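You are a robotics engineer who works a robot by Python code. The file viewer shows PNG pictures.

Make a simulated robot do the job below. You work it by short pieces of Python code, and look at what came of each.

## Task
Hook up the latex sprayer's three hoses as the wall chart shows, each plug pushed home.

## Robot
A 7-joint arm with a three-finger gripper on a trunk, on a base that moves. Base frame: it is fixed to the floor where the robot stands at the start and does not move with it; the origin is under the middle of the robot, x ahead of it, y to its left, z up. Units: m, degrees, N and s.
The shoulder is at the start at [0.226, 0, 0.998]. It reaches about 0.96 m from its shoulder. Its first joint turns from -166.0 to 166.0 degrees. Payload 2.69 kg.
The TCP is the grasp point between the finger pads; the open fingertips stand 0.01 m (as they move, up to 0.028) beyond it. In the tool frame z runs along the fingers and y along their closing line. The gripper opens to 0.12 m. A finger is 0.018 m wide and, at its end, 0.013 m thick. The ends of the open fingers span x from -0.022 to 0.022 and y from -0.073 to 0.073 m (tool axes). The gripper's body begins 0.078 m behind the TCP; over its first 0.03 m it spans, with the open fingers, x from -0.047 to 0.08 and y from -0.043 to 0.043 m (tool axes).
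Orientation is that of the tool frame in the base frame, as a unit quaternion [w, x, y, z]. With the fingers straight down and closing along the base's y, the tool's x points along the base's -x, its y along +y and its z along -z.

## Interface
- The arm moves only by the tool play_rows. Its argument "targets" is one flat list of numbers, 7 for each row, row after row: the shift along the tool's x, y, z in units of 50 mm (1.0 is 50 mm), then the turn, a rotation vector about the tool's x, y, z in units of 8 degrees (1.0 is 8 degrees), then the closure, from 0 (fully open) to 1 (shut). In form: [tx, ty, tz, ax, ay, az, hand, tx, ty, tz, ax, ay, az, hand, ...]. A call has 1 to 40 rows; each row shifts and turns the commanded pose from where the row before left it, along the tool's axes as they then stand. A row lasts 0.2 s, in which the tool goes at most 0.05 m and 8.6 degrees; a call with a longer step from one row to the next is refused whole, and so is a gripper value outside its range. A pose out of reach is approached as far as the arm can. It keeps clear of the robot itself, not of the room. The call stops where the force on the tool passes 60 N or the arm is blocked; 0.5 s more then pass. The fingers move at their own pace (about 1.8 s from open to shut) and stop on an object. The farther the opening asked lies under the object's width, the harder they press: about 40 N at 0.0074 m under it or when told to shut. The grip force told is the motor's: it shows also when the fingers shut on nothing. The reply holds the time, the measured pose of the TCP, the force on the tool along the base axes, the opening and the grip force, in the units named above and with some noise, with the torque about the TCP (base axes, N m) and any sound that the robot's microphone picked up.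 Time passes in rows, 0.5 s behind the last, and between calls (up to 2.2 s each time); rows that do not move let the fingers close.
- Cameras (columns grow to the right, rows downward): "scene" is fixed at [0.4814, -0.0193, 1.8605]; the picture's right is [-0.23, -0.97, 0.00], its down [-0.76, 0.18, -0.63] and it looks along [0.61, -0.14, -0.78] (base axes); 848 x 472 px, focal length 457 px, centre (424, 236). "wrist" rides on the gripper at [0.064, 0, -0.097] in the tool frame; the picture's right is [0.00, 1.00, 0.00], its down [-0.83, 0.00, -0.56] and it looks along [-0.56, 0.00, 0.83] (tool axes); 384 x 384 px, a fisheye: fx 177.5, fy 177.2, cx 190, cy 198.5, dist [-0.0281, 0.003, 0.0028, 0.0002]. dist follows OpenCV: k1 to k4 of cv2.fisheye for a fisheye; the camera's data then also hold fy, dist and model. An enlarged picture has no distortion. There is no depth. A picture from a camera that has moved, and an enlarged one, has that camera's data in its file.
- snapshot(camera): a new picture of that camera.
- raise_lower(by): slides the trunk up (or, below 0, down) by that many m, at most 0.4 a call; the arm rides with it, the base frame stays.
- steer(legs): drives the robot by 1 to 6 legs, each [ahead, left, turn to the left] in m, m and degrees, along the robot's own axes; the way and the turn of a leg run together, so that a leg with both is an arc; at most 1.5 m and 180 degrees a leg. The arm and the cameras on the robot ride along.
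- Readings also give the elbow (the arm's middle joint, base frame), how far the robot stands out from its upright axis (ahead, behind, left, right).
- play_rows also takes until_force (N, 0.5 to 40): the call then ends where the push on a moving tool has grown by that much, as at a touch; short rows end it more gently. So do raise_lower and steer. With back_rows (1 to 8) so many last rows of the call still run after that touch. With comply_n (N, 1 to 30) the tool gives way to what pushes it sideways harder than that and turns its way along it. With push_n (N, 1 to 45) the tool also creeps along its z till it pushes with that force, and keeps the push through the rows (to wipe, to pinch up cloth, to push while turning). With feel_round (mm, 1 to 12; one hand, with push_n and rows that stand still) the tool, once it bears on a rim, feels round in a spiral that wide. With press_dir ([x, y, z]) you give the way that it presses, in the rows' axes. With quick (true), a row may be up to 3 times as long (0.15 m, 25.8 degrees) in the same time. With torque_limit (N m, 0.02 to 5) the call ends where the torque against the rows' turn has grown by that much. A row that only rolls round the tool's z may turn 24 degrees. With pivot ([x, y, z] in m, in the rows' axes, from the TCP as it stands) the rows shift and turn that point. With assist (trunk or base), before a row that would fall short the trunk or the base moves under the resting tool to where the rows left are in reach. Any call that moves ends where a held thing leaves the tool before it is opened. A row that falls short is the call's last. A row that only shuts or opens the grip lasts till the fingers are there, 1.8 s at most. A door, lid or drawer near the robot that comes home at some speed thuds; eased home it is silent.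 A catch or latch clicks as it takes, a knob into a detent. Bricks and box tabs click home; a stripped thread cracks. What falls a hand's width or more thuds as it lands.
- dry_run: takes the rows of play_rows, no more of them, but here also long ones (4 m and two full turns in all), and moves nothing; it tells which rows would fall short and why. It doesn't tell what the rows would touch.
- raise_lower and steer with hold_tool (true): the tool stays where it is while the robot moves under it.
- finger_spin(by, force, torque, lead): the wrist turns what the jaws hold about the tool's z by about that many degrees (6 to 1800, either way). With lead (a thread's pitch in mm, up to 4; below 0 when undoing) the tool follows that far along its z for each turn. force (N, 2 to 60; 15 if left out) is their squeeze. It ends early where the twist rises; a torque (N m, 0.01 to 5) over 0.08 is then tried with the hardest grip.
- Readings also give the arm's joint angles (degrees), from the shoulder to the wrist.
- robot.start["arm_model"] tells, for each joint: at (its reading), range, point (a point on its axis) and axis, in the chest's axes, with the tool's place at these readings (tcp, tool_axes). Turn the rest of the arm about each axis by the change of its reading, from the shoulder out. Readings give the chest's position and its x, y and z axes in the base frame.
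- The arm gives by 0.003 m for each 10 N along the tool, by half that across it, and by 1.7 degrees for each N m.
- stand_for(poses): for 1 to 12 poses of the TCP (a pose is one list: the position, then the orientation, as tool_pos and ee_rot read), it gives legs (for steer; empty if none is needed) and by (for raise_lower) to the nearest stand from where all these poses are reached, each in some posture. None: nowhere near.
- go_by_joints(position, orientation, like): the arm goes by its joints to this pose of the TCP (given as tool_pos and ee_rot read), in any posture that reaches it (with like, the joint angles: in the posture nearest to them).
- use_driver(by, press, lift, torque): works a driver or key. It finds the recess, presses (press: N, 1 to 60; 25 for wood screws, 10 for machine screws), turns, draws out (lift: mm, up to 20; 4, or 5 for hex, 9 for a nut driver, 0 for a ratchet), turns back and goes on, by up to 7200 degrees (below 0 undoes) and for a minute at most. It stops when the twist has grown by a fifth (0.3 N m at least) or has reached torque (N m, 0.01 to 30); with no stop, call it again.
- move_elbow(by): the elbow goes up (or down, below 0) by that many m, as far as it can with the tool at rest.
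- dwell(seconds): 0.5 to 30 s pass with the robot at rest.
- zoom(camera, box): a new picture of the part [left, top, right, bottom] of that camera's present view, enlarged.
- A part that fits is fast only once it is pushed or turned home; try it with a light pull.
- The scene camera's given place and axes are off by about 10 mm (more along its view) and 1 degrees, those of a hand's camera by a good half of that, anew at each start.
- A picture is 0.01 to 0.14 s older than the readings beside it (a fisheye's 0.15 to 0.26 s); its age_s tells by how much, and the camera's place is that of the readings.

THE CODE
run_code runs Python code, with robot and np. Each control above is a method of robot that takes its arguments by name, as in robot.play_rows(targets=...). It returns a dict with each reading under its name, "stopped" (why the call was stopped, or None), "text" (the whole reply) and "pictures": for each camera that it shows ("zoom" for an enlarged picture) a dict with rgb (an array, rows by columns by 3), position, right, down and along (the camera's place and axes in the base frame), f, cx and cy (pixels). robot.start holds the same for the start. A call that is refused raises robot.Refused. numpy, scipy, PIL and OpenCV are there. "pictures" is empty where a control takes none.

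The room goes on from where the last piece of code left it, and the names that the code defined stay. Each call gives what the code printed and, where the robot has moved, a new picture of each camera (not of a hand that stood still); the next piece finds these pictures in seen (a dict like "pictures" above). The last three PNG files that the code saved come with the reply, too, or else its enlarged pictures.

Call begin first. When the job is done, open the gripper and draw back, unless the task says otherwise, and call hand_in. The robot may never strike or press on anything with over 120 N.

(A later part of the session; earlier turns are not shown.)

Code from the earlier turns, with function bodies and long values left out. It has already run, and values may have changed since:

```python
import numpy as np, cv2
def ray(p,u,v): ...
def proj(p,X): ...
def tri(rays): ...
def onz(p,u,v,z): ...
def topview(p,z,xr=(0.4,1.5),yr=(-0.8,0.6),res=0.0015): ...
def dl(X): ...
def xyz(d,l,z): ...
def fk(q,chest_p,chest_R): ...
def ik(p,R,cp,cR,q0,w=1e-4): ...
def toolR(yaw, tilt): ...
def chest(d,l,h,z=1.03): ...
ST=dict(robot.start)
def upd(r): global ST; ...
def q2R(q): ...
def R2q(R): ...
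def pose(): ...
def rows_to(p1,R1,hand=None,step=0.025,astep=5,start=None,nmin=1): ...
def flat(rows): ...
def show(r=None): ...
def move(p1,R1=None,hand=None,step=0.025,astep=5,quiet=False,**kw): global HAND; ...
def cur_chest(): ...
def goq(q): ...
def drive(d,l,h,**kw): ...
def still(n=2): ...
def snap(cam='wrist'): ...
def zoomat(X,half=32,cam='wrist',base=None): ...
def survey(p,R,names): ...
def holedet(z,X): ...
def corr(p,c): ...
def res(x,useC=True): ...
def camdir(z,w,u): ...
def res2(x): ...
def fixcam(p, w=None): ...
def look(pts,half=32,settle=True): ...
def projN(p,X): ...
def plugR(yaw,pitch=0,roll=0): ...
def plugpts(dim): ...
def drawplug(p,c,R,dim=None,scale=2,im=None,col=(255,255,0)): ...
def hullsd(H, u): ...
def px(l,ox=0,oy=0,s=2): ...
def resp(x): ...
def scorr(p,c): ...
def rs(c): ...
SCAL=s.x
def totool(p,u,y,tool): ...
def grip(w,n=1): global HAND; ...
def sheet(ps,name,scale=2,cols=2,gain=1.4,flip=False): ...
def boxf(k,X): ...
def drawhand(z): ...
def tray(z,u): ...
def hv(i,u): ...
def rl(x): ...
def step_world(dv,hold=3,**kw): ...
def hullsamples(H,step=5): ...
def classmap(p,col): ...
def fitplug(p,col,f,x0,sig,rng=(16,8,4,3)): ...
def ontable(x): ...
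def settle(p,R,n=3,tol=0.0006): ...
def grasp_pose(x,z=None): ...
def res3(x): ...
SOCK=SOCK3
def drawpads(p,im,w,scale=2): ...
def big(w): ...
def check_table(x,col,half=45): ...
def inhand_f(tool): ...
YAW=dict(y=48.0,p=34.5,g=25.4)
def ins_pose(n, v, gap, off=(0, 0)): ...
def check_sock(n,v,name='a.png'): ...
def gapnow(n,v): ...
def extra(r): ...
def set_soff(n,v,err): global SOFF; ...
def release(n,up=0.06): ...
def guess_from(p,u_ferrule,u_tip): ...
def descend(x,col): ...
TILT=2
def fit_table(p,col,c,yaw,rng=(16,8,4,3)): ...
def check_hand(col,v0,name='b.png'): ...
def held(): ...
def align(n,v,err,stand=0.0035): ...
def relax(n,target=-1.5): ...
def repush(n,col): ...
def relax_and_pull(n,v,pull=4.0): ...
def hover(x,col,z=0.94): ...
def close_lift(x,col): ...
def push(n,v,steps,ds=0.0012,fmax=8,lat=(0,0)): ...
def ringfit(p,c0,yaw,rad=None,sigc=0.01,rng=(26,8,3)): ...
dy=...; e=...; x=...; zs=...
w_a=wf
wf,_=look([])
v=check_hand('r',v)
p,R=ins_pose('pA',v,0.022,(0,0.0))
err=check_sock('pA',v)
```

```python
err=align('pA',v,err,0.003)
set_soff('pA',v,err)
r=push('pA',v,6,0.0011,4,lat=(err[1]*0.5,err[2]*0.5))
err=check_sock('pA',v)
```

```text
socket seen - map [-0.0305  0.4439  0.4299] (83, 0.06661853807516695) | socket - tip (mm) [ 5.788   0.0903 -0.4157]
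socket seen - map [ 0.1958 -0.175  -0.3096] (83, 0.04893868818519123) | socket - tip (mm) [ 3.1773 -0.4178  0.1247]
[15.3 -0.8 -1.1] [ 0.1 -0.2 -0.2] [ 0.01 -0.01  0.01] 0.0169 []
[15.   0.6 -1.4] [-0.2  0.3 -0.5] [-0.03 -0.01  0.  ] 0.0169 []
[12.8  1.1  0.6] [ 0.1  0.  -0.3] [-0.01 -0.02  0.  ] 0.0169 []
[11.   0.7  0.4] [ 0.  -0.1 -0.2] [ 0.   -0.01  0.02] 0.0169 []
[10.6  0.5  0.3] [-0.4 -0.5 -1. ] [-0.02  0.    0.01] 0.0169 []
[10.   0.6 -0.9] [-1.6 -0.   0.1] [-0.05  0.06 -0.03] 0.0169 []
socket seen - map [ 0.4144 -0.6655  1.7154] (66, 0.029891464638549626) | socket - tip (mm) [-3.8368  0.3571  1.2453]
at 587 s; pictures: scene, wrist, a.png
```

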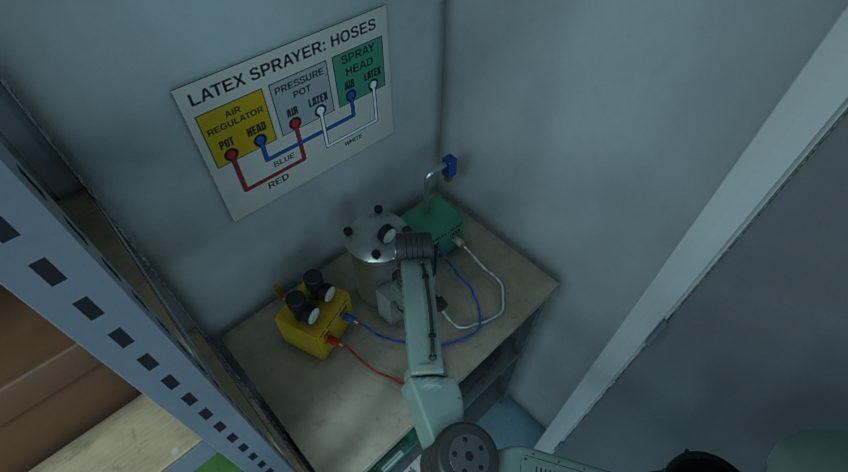

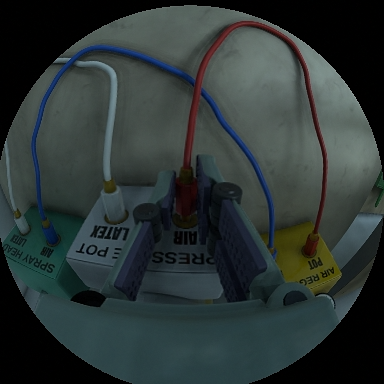

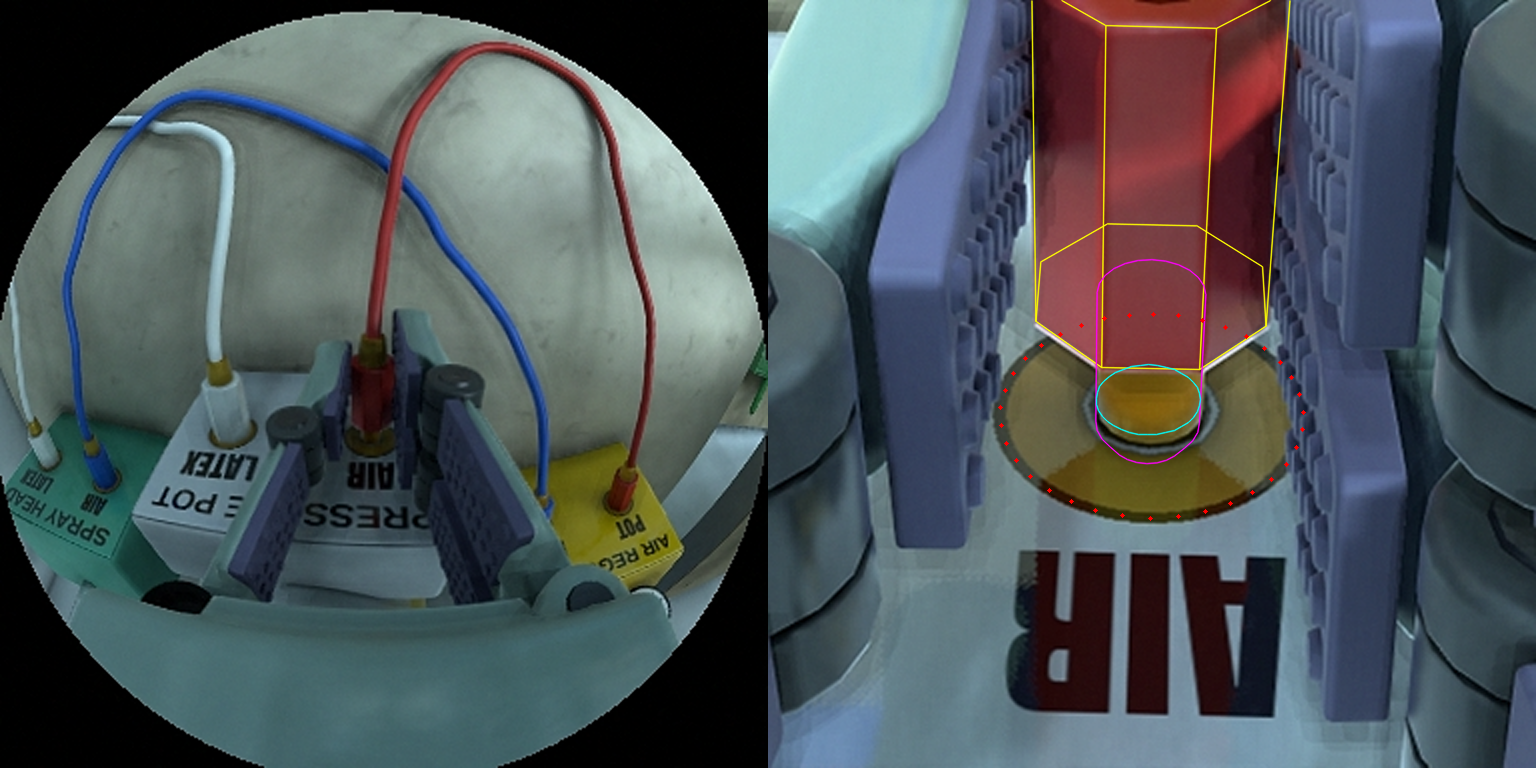

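```python
r=push('pA',v,24,0.001,19)
err=check_sock('pA',v)
```

```text
[ 9.6 -0.1 -0.3] [-2.2  0.1 -2. ] [-0.02  0.09 -0.01] 0.0169 []
[ 9.1 -0.1 -0.4] [-3.5  0.5 -0.2] [0.02 0.1  0.02] 0.0169 []
[ 8.7 -0.5 -1. ] [-4.4  0.4 -0.4] [0.05 0.12 0.  ] 0.0169 []
[ 6.9  0.5 -0.5] [-2.7  0.4 -0.5] [-0.02  0.09  0.01] 0.0169 []
[ 6.3  0.5 -0.5] [-3.8  0.5 -0. ] [0.   0.07 0.  ] 0.0169 []
[ 5.9  0.6 -0.8] [-5.6 -0.5  0.2] [ 0.03  0.13 -0.04] 0.0169 []
[ 5.4  0.7 -0.7] [-7.1  0.8  0.2] [0.   0.14 0.03] 0.0169 []
[ 4.9  1.  -1. ] [-8.2  0.9 -0.5] [0.04 0.16 0.01] 0.0169 []
[ 4.5  0.9 -1. ] [-9.6 -0.3  0. ] [-0.05  0.17  0.05] 0.0169 []
[ 3.7  1.4 -0.1] [-12.   -0.5  -0.5] [-0.04  0.24  0.01] 0.0169 []
[ 1.   0.6 -0.4] [-10.1  -0.9  -0.3] [-0.04  0.19 -0.05] 0.0169 []
[ 0.7  0.6 -0.3] [-9.9 -1.1 -0.3] [-0.01  0.19  0.  ] 0.0169 []
[ 0.6  1.  -0.2] [-10.   -0.5  -0.2] [-0.04  0.19 -0.04] 0.0169 ['heard: snap']
[-0.7  0.4  0.3] [-10.2  -0.9   0.3] [-0.03  0.23 -0.02] 0.0169 []
[-1.   0.4  0.2] [-14.8   0.3  -1.9] [ 0.01  0.26 -0.01] 0.0169 []
[-1.   0.5  0.2] [-15.7   0.7   0.1] [-0.02  0.26 -0.04] 0.0169 []
[-1.   0.4  0.3] [-20.1   0.9  -0.3] [ 0.02  0.3  -0.03] 0.0169 []
socket seen - map [-0.0723 -0.198   1.1592] (38, 0.02051304907697924) | socket - tip (mm) [-15.2309   0.5327   2.1218]
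at 603 s; pictures: scene, wrist, a.png
```

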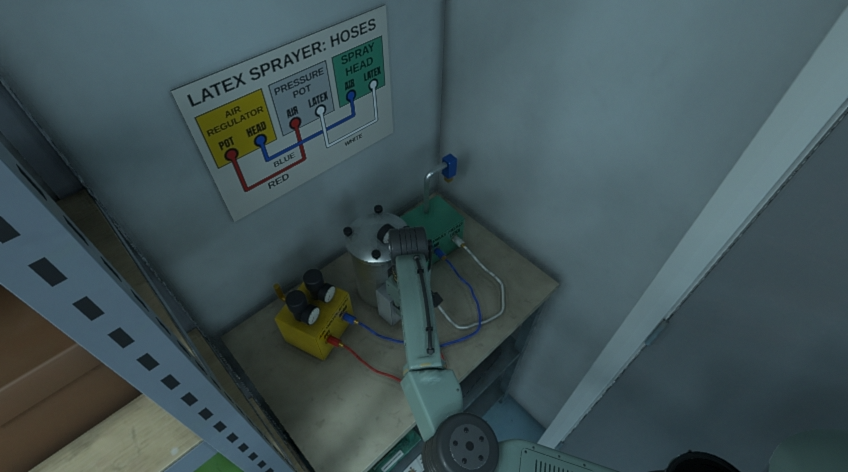

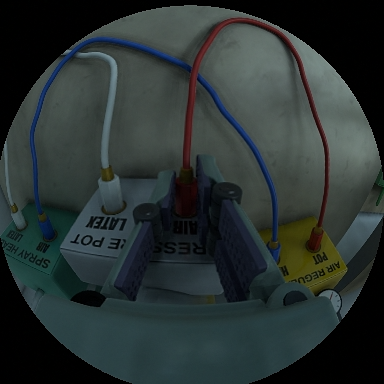

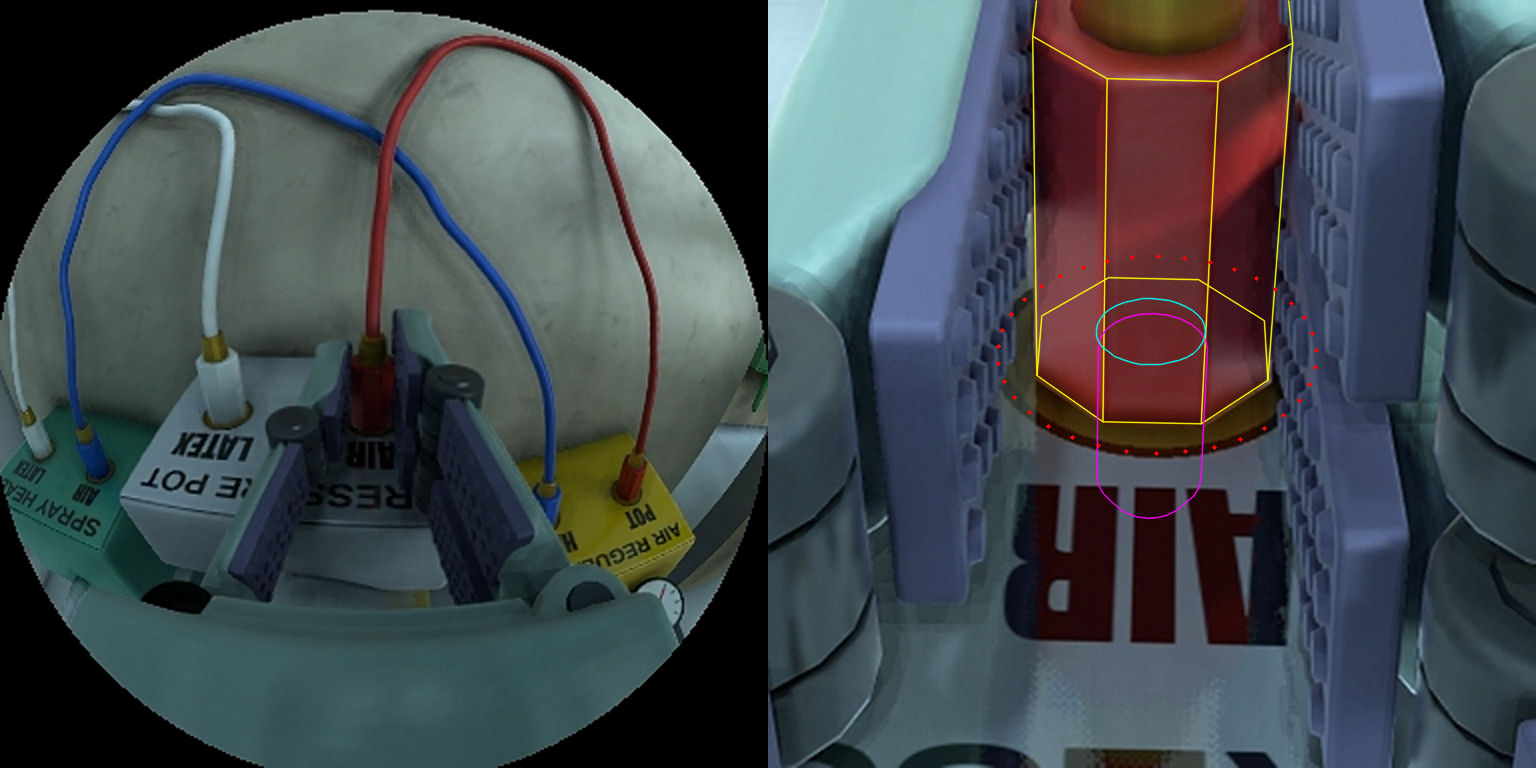

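```python
repush('pA','r');relax_and_pull('pA',v);release('pA')
ims=[]
def above(n):
    Rb=plugR(YAW[n[0]]);return SOCK[n]+Rb@[-0.045,0,0.08],toolR(YAW[n[0]],TILT)
prev='pA'
for n in['pA','yH','yP','pL','gA','gL']:
    if n[0]!=prev[0]:
        tp,Rt=pose();a=dl(tp);b=dl(above(n)[0])
        move(xyz(0.77,a[1],1.0),Rt,quiet=True);move(xyz(0.77,b[1],1.0),above(n)[1],quiet=True)
    r=move(*above(n),step=0.012,quiet=True)
    if r['stopped']: print(r['text']);break
    wf,zs=look([SOCK[n]-plugR(YAW[n[0]])[:,0]*0.008],32);im=zs[0]['rgb'].copy();cv2.putText(im,n,(5,25),0,0.8,(255,255,255),2);ims.append(im);prev=n
sheet(ims,'a.png',1.33,3)
```

```text
relaxed [-0.8 -0.8 -2.4] [-0.9  0.3  0.3]
regrip 0.0169 [ 2.6  0.5 -1.4]
[ 2.6  0.6 -1.4] [-4.   0.2 -0. ] [0.   0.06 0.02] 0.0169 []
[ 2.5  0.6 -1.5] [-9.4 -1.2 -0.1] [-0.03  0.19 -0.03] 0.0169 []
[ 2.5  0.6 -1.4] [-12.8  -0.2  -0.1] [-0.03  0.24 -0.02] 0.0169 []
[ 2.5  0.7 -1.3] [-16.5   0.5   0. ] [-0.03  0.31 -0.01] 0.0169 []
[ 1.9 -0.2 -0.6] [-22.1   0.   -0.1] [-0.01  0.47 -0.05] 0.0169 []
relaxed [-1.9 -1.7 -0.2] [ 2.7  0.1 -0.8]
pull [ 2.7  0.3 -0.8] [-0.3 -0.6 -0.4] []
pull [ 2.7  0.3 -0.8] [ 3.7 -0.5 -0.5] []
pull [ 2.8  0.2 -0.7] [ 6.  -2.2  0.3] []
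end [ 2.7  0.3 -0.9] [-2.4 -1.6  0. ]
t 626.1 stop None | dlz [ 0.7879 -0.6078  0.996 ] yaw 35.6 zax [ 0.035  0.022 -0.999] F [-0.3, -0.5, -0.1] T [-0.04, -0.02, 0.01] w 0.0345 0.1 q [-89.7, 109.8, 83.4, 79.5, -107.0, -97.7, -42.8] elb [ 0.478 -0.418  1.158] {}
at 644 s; pictures: scene, wrist, b.png, a.png
```

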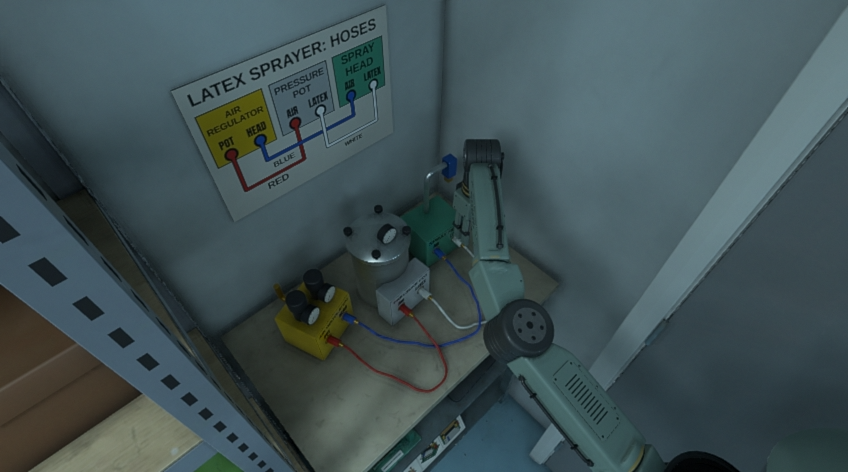

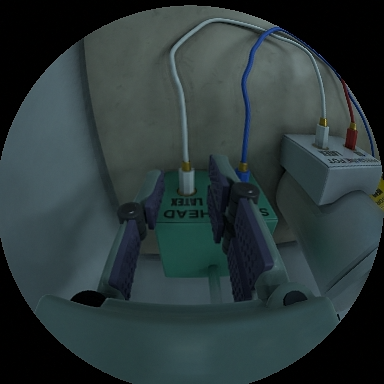

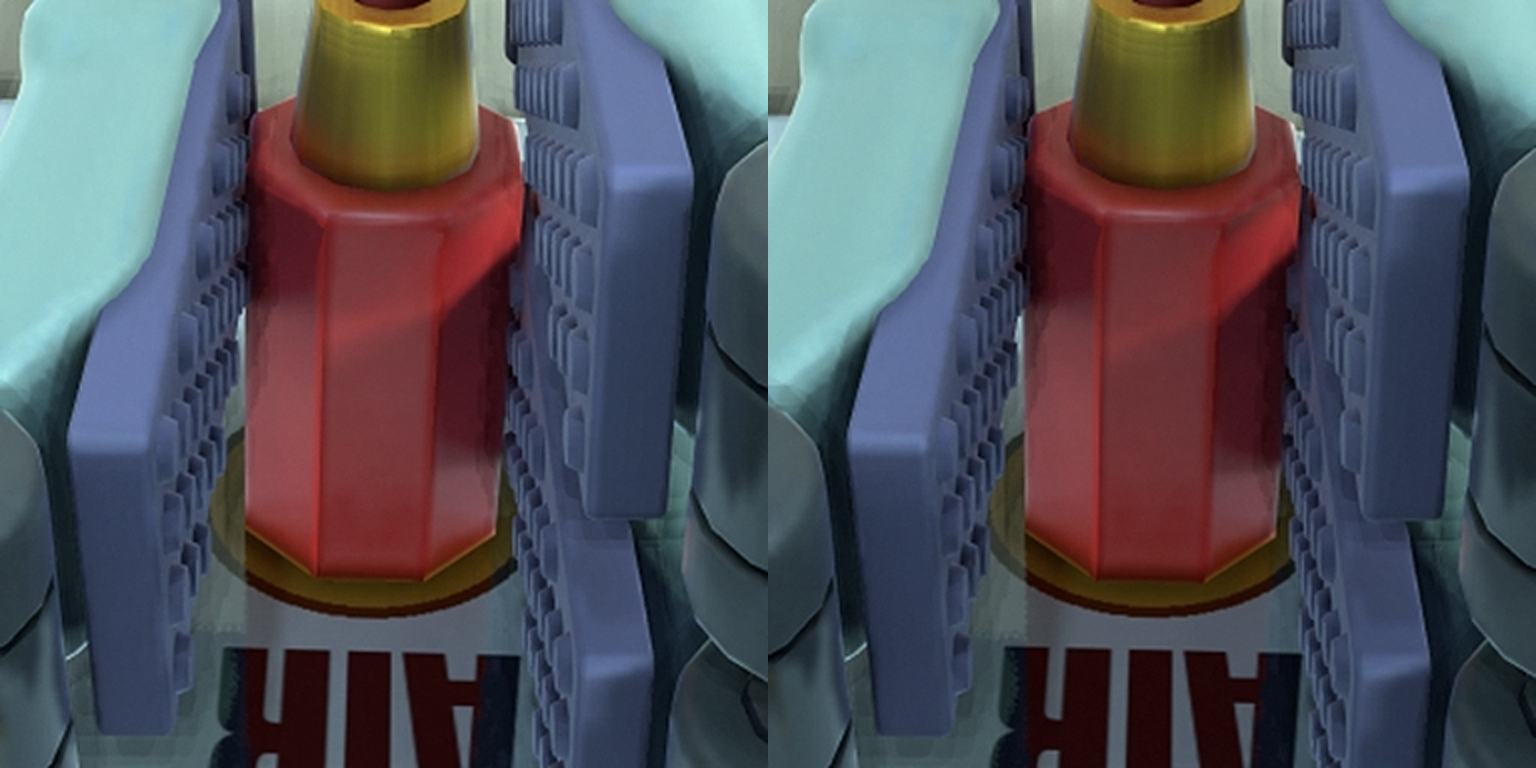

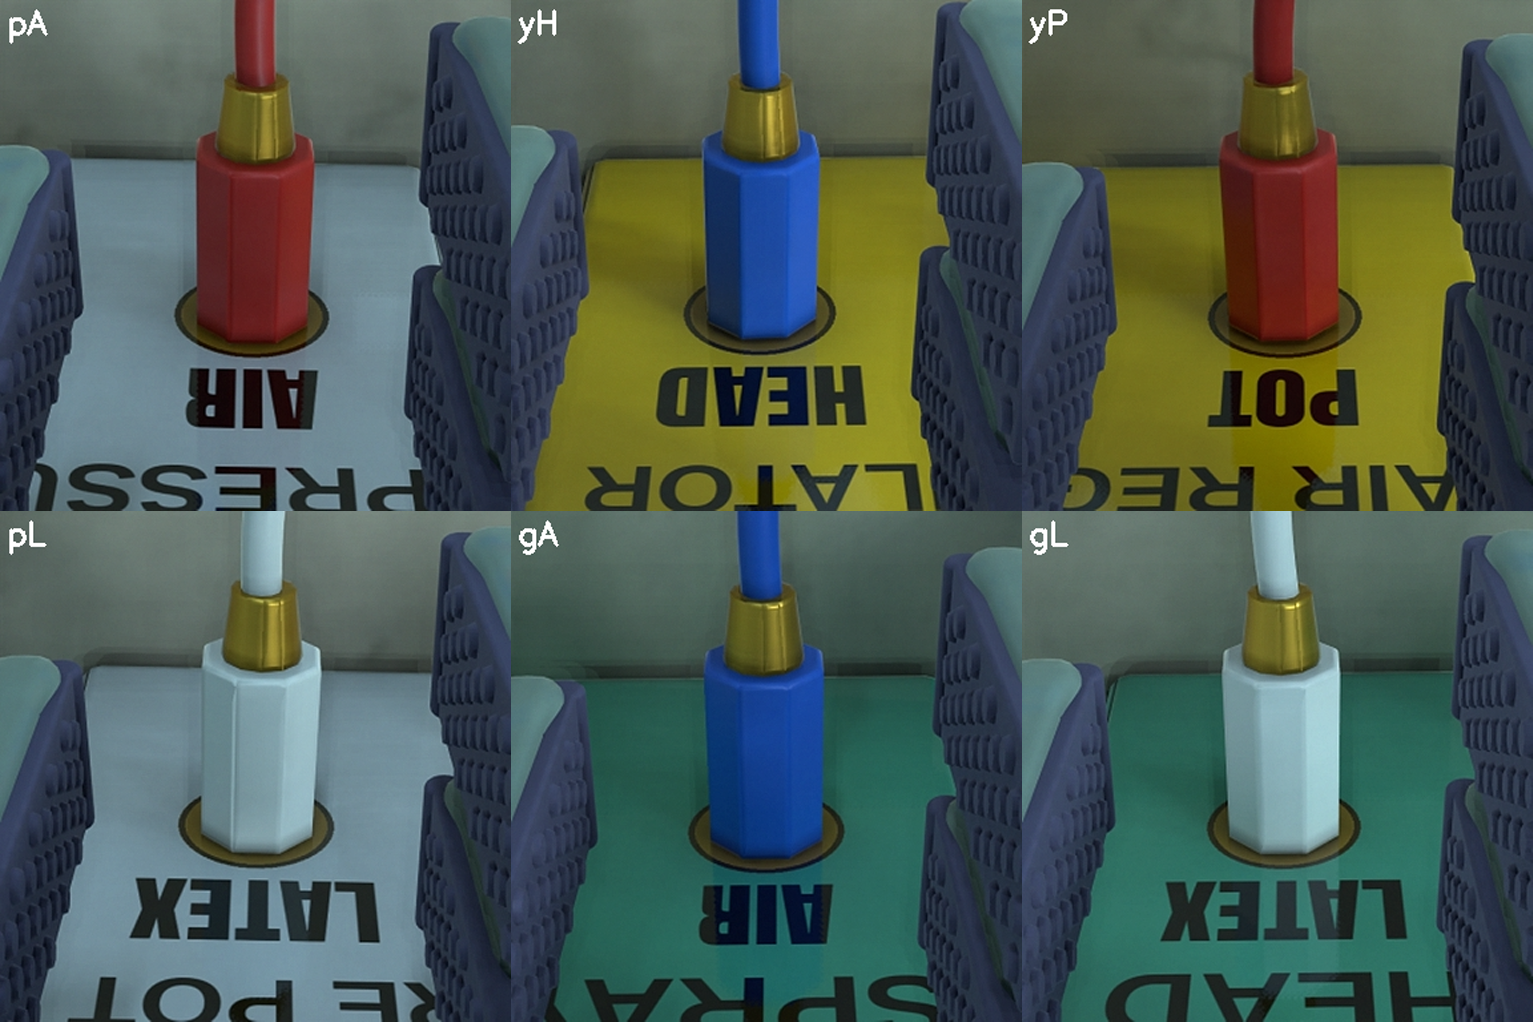

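```python
tp,Rt=pose();move(xyz(0.77,-0.83,1.0),Rt,quiet=True);move(xyz(0.77,-0.47,1.0),above('yP')[1],quiet=True);move(*above('yP'),step=0.012)
Rb=plugR(YAW['y']);S=SOCK['yP']+Rb@[0.002,0,0]
p=S+Rb@[-0.027,0,0.0178];R=toolR(YAW['y'],TILT)
move(p+[0,0,0.025],R,step=0.008,until_force=4);move(p,R,step=0.004,until_force=4);settle(p,R,2)
wf,zs=look([S-Rb[:,0]*0.01],40);sheet([wf,zs[0]],'a.png');print(ST['mean force'])
```

```text
t 650.9 stop None | dlz [ 0.841  -0.4519  0.9982] yaw 50.0 zax [ 0.019  0.026 -0.999] F [-0.2, 1.1, 0.4] T [0.0, 0.0, -0.03] w 0.0345 0.1 q [-88.9, 108.7, 89.0, 53.1, -103.5, -100.2, -30.4] elb [ 0.484 -0.423  1.153] {}
t 653.1 stop None | dlz [ 0.8612 -0.4458  0.96  ] yaw 49.9 zax [ 0.023  0.031 -0.999] F [-1.0, 0.3, -0.1] T [0.0, -0.03, 0.0] w 0.0345 0.1 q [-86.2, 105.0, 90.2, 48.9, -100.5, -97.9, -28.2] elb [ 0.498 -0.43   1.129] {}
t 654.9 stop None | dlz [ 0.861  -0.4443  0.9366] yaw 49.5 zax [ 0.022  0.028 -0.999] F [0.4, -0.1, -0.9] T [-0.01, 0.0, -0.02] w 0.0345 0.0 q [-87.7, 103.0, 90.1, 51.9, -99.3, -96.1, -29.0] elb [ 0.495 -0.42   1.118] {}
t 655.8 stop None | dlz [ 0.8607 -0.4456  0.9352] yaw 49.9 zax [ 0.025  0.023 -0.999] F [0.3, 0.4, -0.1] T [0.01, 0.02, 0.01] w 0.0345 0.0 q [-87.6, 102.8, 89.9, 51.6, -99.4, -96.1, -29.3] elb [ 0.495 -0.42   1.112] {}
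[-0.66, 0.09, -0.15]
at 656 s; pictures: scene, wrist, a.png
```

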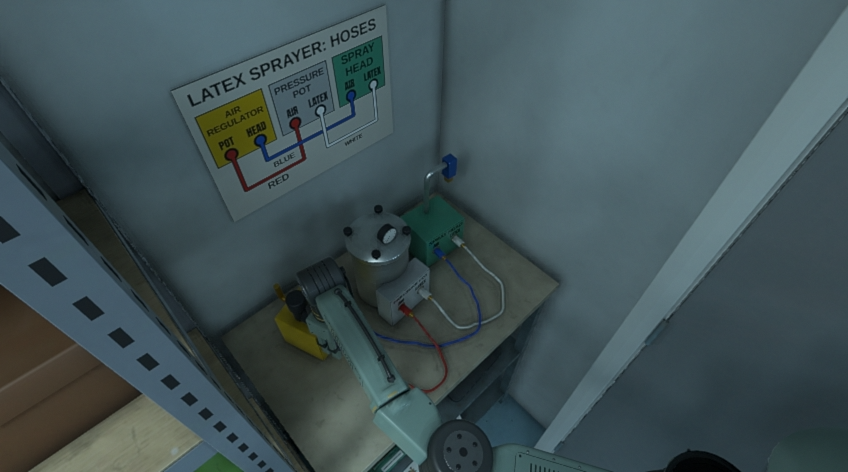

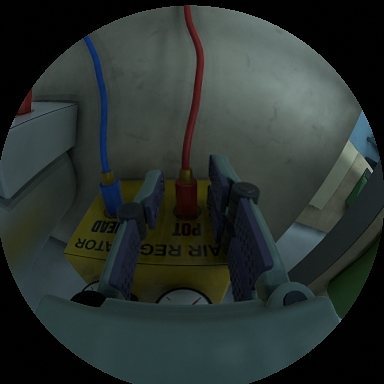

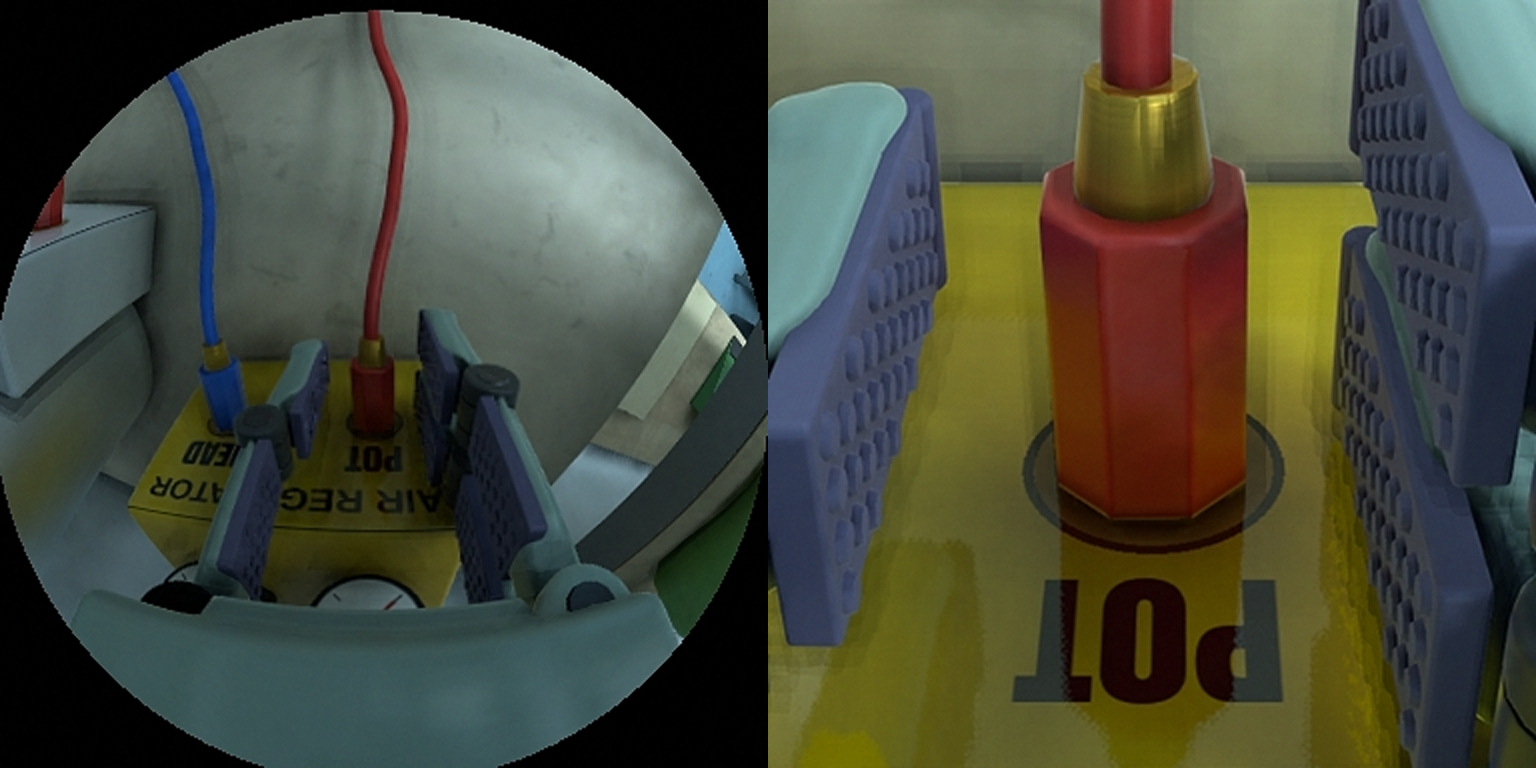

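```python
SOFF=Rb@[0.002,0,0]
grip(0.0,1);still(3);show()
push('yP',v,8,0.0015,16)
relax_and_pull('yP',v,3.0)
push('yP',v,6,0.0015,10);relax('yP')
release('yP')
wf,zs=look([SOCK['yP']-Rb[:,0]*0.008],32);sheet([wf,zs[0]],'b.png')
move(xyz(0.75,-0.52,1.02),toolR(40,8))
move(xyz(0.58,-0.58,1.05),toolR(30,20),hand=0.0);still(3)
sc=scorr(snap('scene'),SCAL)
z=upd(robot.zoom(camera='scene',box=[255,215,535,400]))['pictures']['zoom'];sheet([z],'a.png',1.7,1)
```

```text
t 658.2 stop None | dlz [ 0.8601 -0.4437  0.9356] yaw 49.9 zax [ 0.023  0.017 -1.   ] F [-3.7, 1.2, 0.1] T [0.0, 0.08, 0.16] w 0.0168 40.5 q [-87.4, 102.7, 89.9, 51.0, -99.5, -96.4, -28.9] elb [ 0.501 -0.419  1.111] {}
[ 2.3 -0.4 -0.2] [-4.4  1.7 -0.2] [0.03 0.15 0.08] 0.0168 []
[ 2.3 -0.5 -0.2] [-8.6  2.6 -0. ] [0.07 0.2  0.08] 0.0168 []
[0.7 0.4 1.1] [-12.3   1.6   0.1] [0.03 0.32 0.1 ] 0.0168 []
[0.7 0.4 1.2] [-18.    2.8   0.3] [0.02 0.42 0.15] 0.0168 []
relaxed [-2.9  0.   0. ] [0.8 0.4 1.2]
pull [0.7 0.3 1.1] [-0.   0.2 -0.1] []
pull [0.8 0.4 1.2] [ 0.1  0.  -2.4] []
pull [0.8 0.3 1.2] [ 3.8 -0.5 -2.8] []
end [0.9 0.3 1.2] [-2.3 -0.  -2.2]
[0.8 0.3 1.1] [-7.2  1.1 -2.1] [0.03 0.29 0.08] 0.0168 []
[0.7 0.3 1.1] [-11.6   1.9  -0.8] [0.03 0.33 0.1 ] 0.0168 []
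relaxed [-0.3 -0.1 -0.3] [0.8 0.4 1.2]
t 676.5 stop None | dlz [ 0.8423 -0.4527  0.9954] yaw 49.8 zax [ 0.026  0.016 -1.   ] F [-0.4, 1.1, 0.1] T [0.04, -0.01, 0.01] w 0.0339 0.0 q [-89.1, 108.3, 88.9, 53.2, -103.8, -100.0, -30.2] elb [ 0.485 -0.418  1.15 ] {}
t 678.7 stop None | dlz [ 0.7499 -0.5202  1.0196] yaw 39.9 zax [ 0.108  0.094 -0.99 ] F [-0.4, -0.5, 0.2] T [0.03, -0.01, 0.02] w 0.0339 0.0 q [-105.7, 111.7, 78.7, 89.9, -106.4, -94.6, -42.4] elb [ 0.409 -0.357  1.172] {}
t 681.1 stop None | dlz [ 0.58   -0.5788  1.0499] yaw 30.1 zax [ 0.299  0.168 -0.939] F [0.2, 0.3, 0.5] T [0.0, -0.01, -0.02] w 0.1199 0.0 q [-119.1, 98.5, 50.2, 128.4, -105.3, -104.0, -58.6] elb [ 0.338 -0.296  1.108] {}
at 682 s; pictures: scene, wrist, b.png, a.png
```

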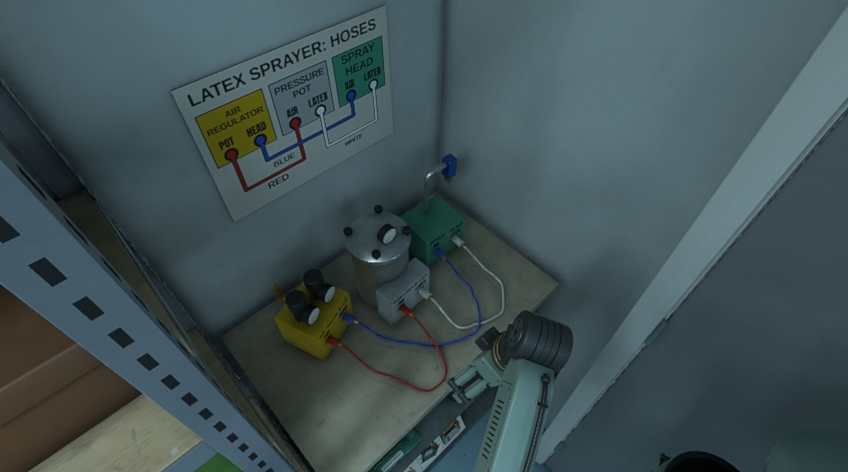

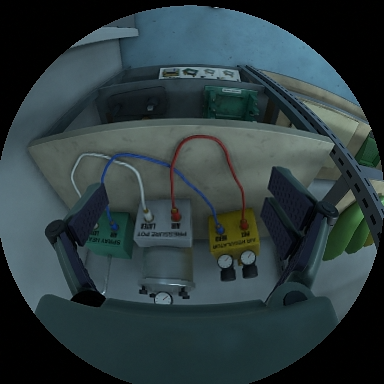

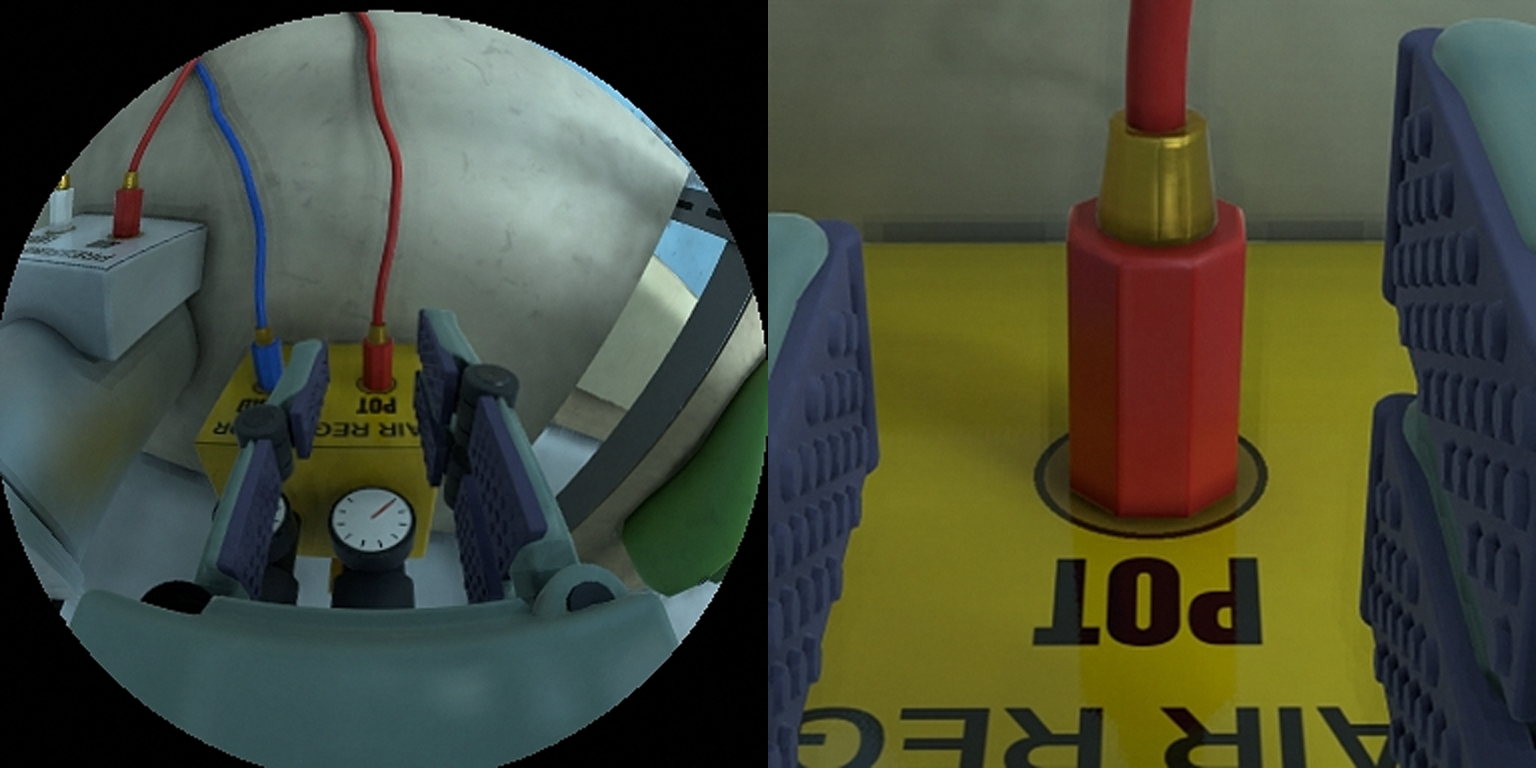

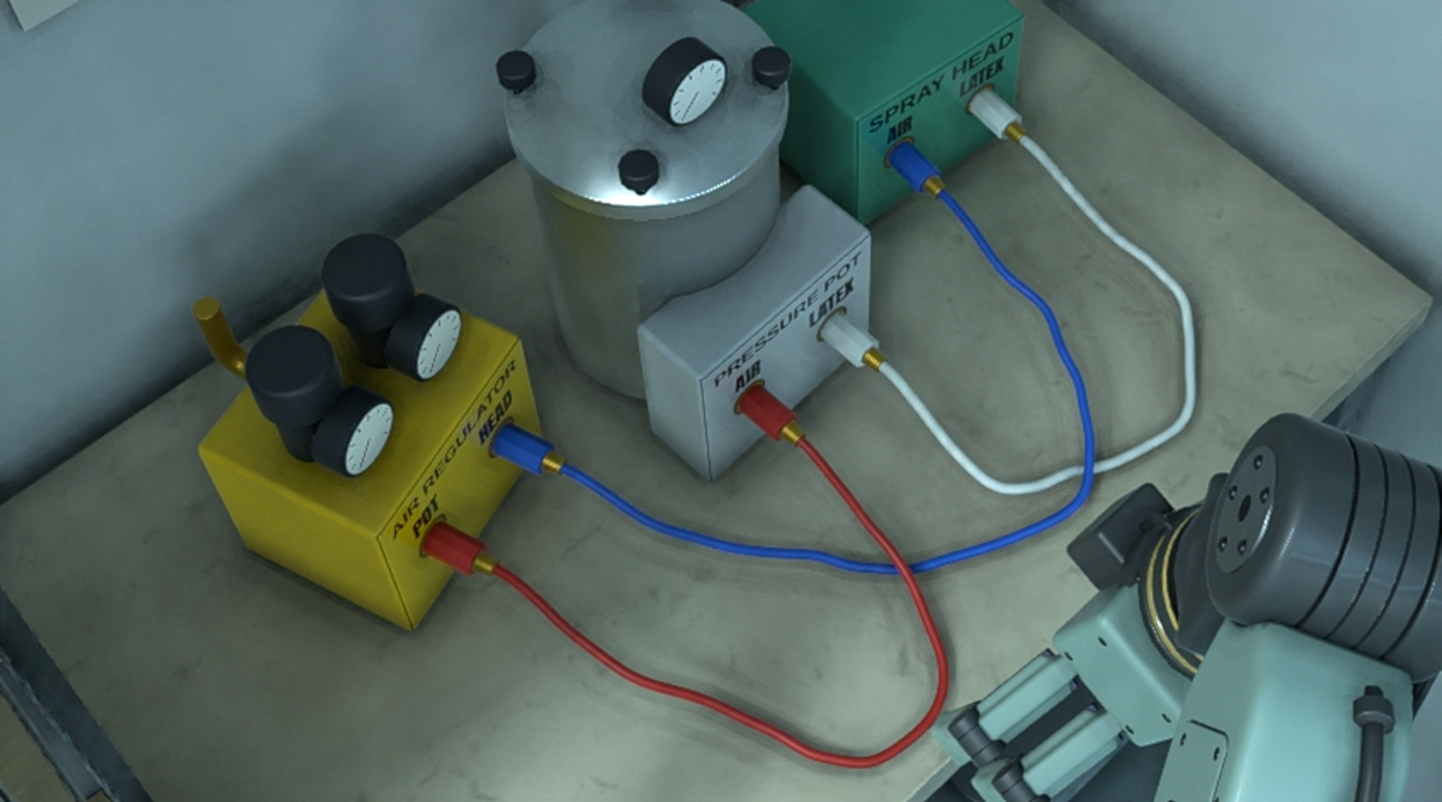

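Request:
hand_in()

```text
Handed in.
```

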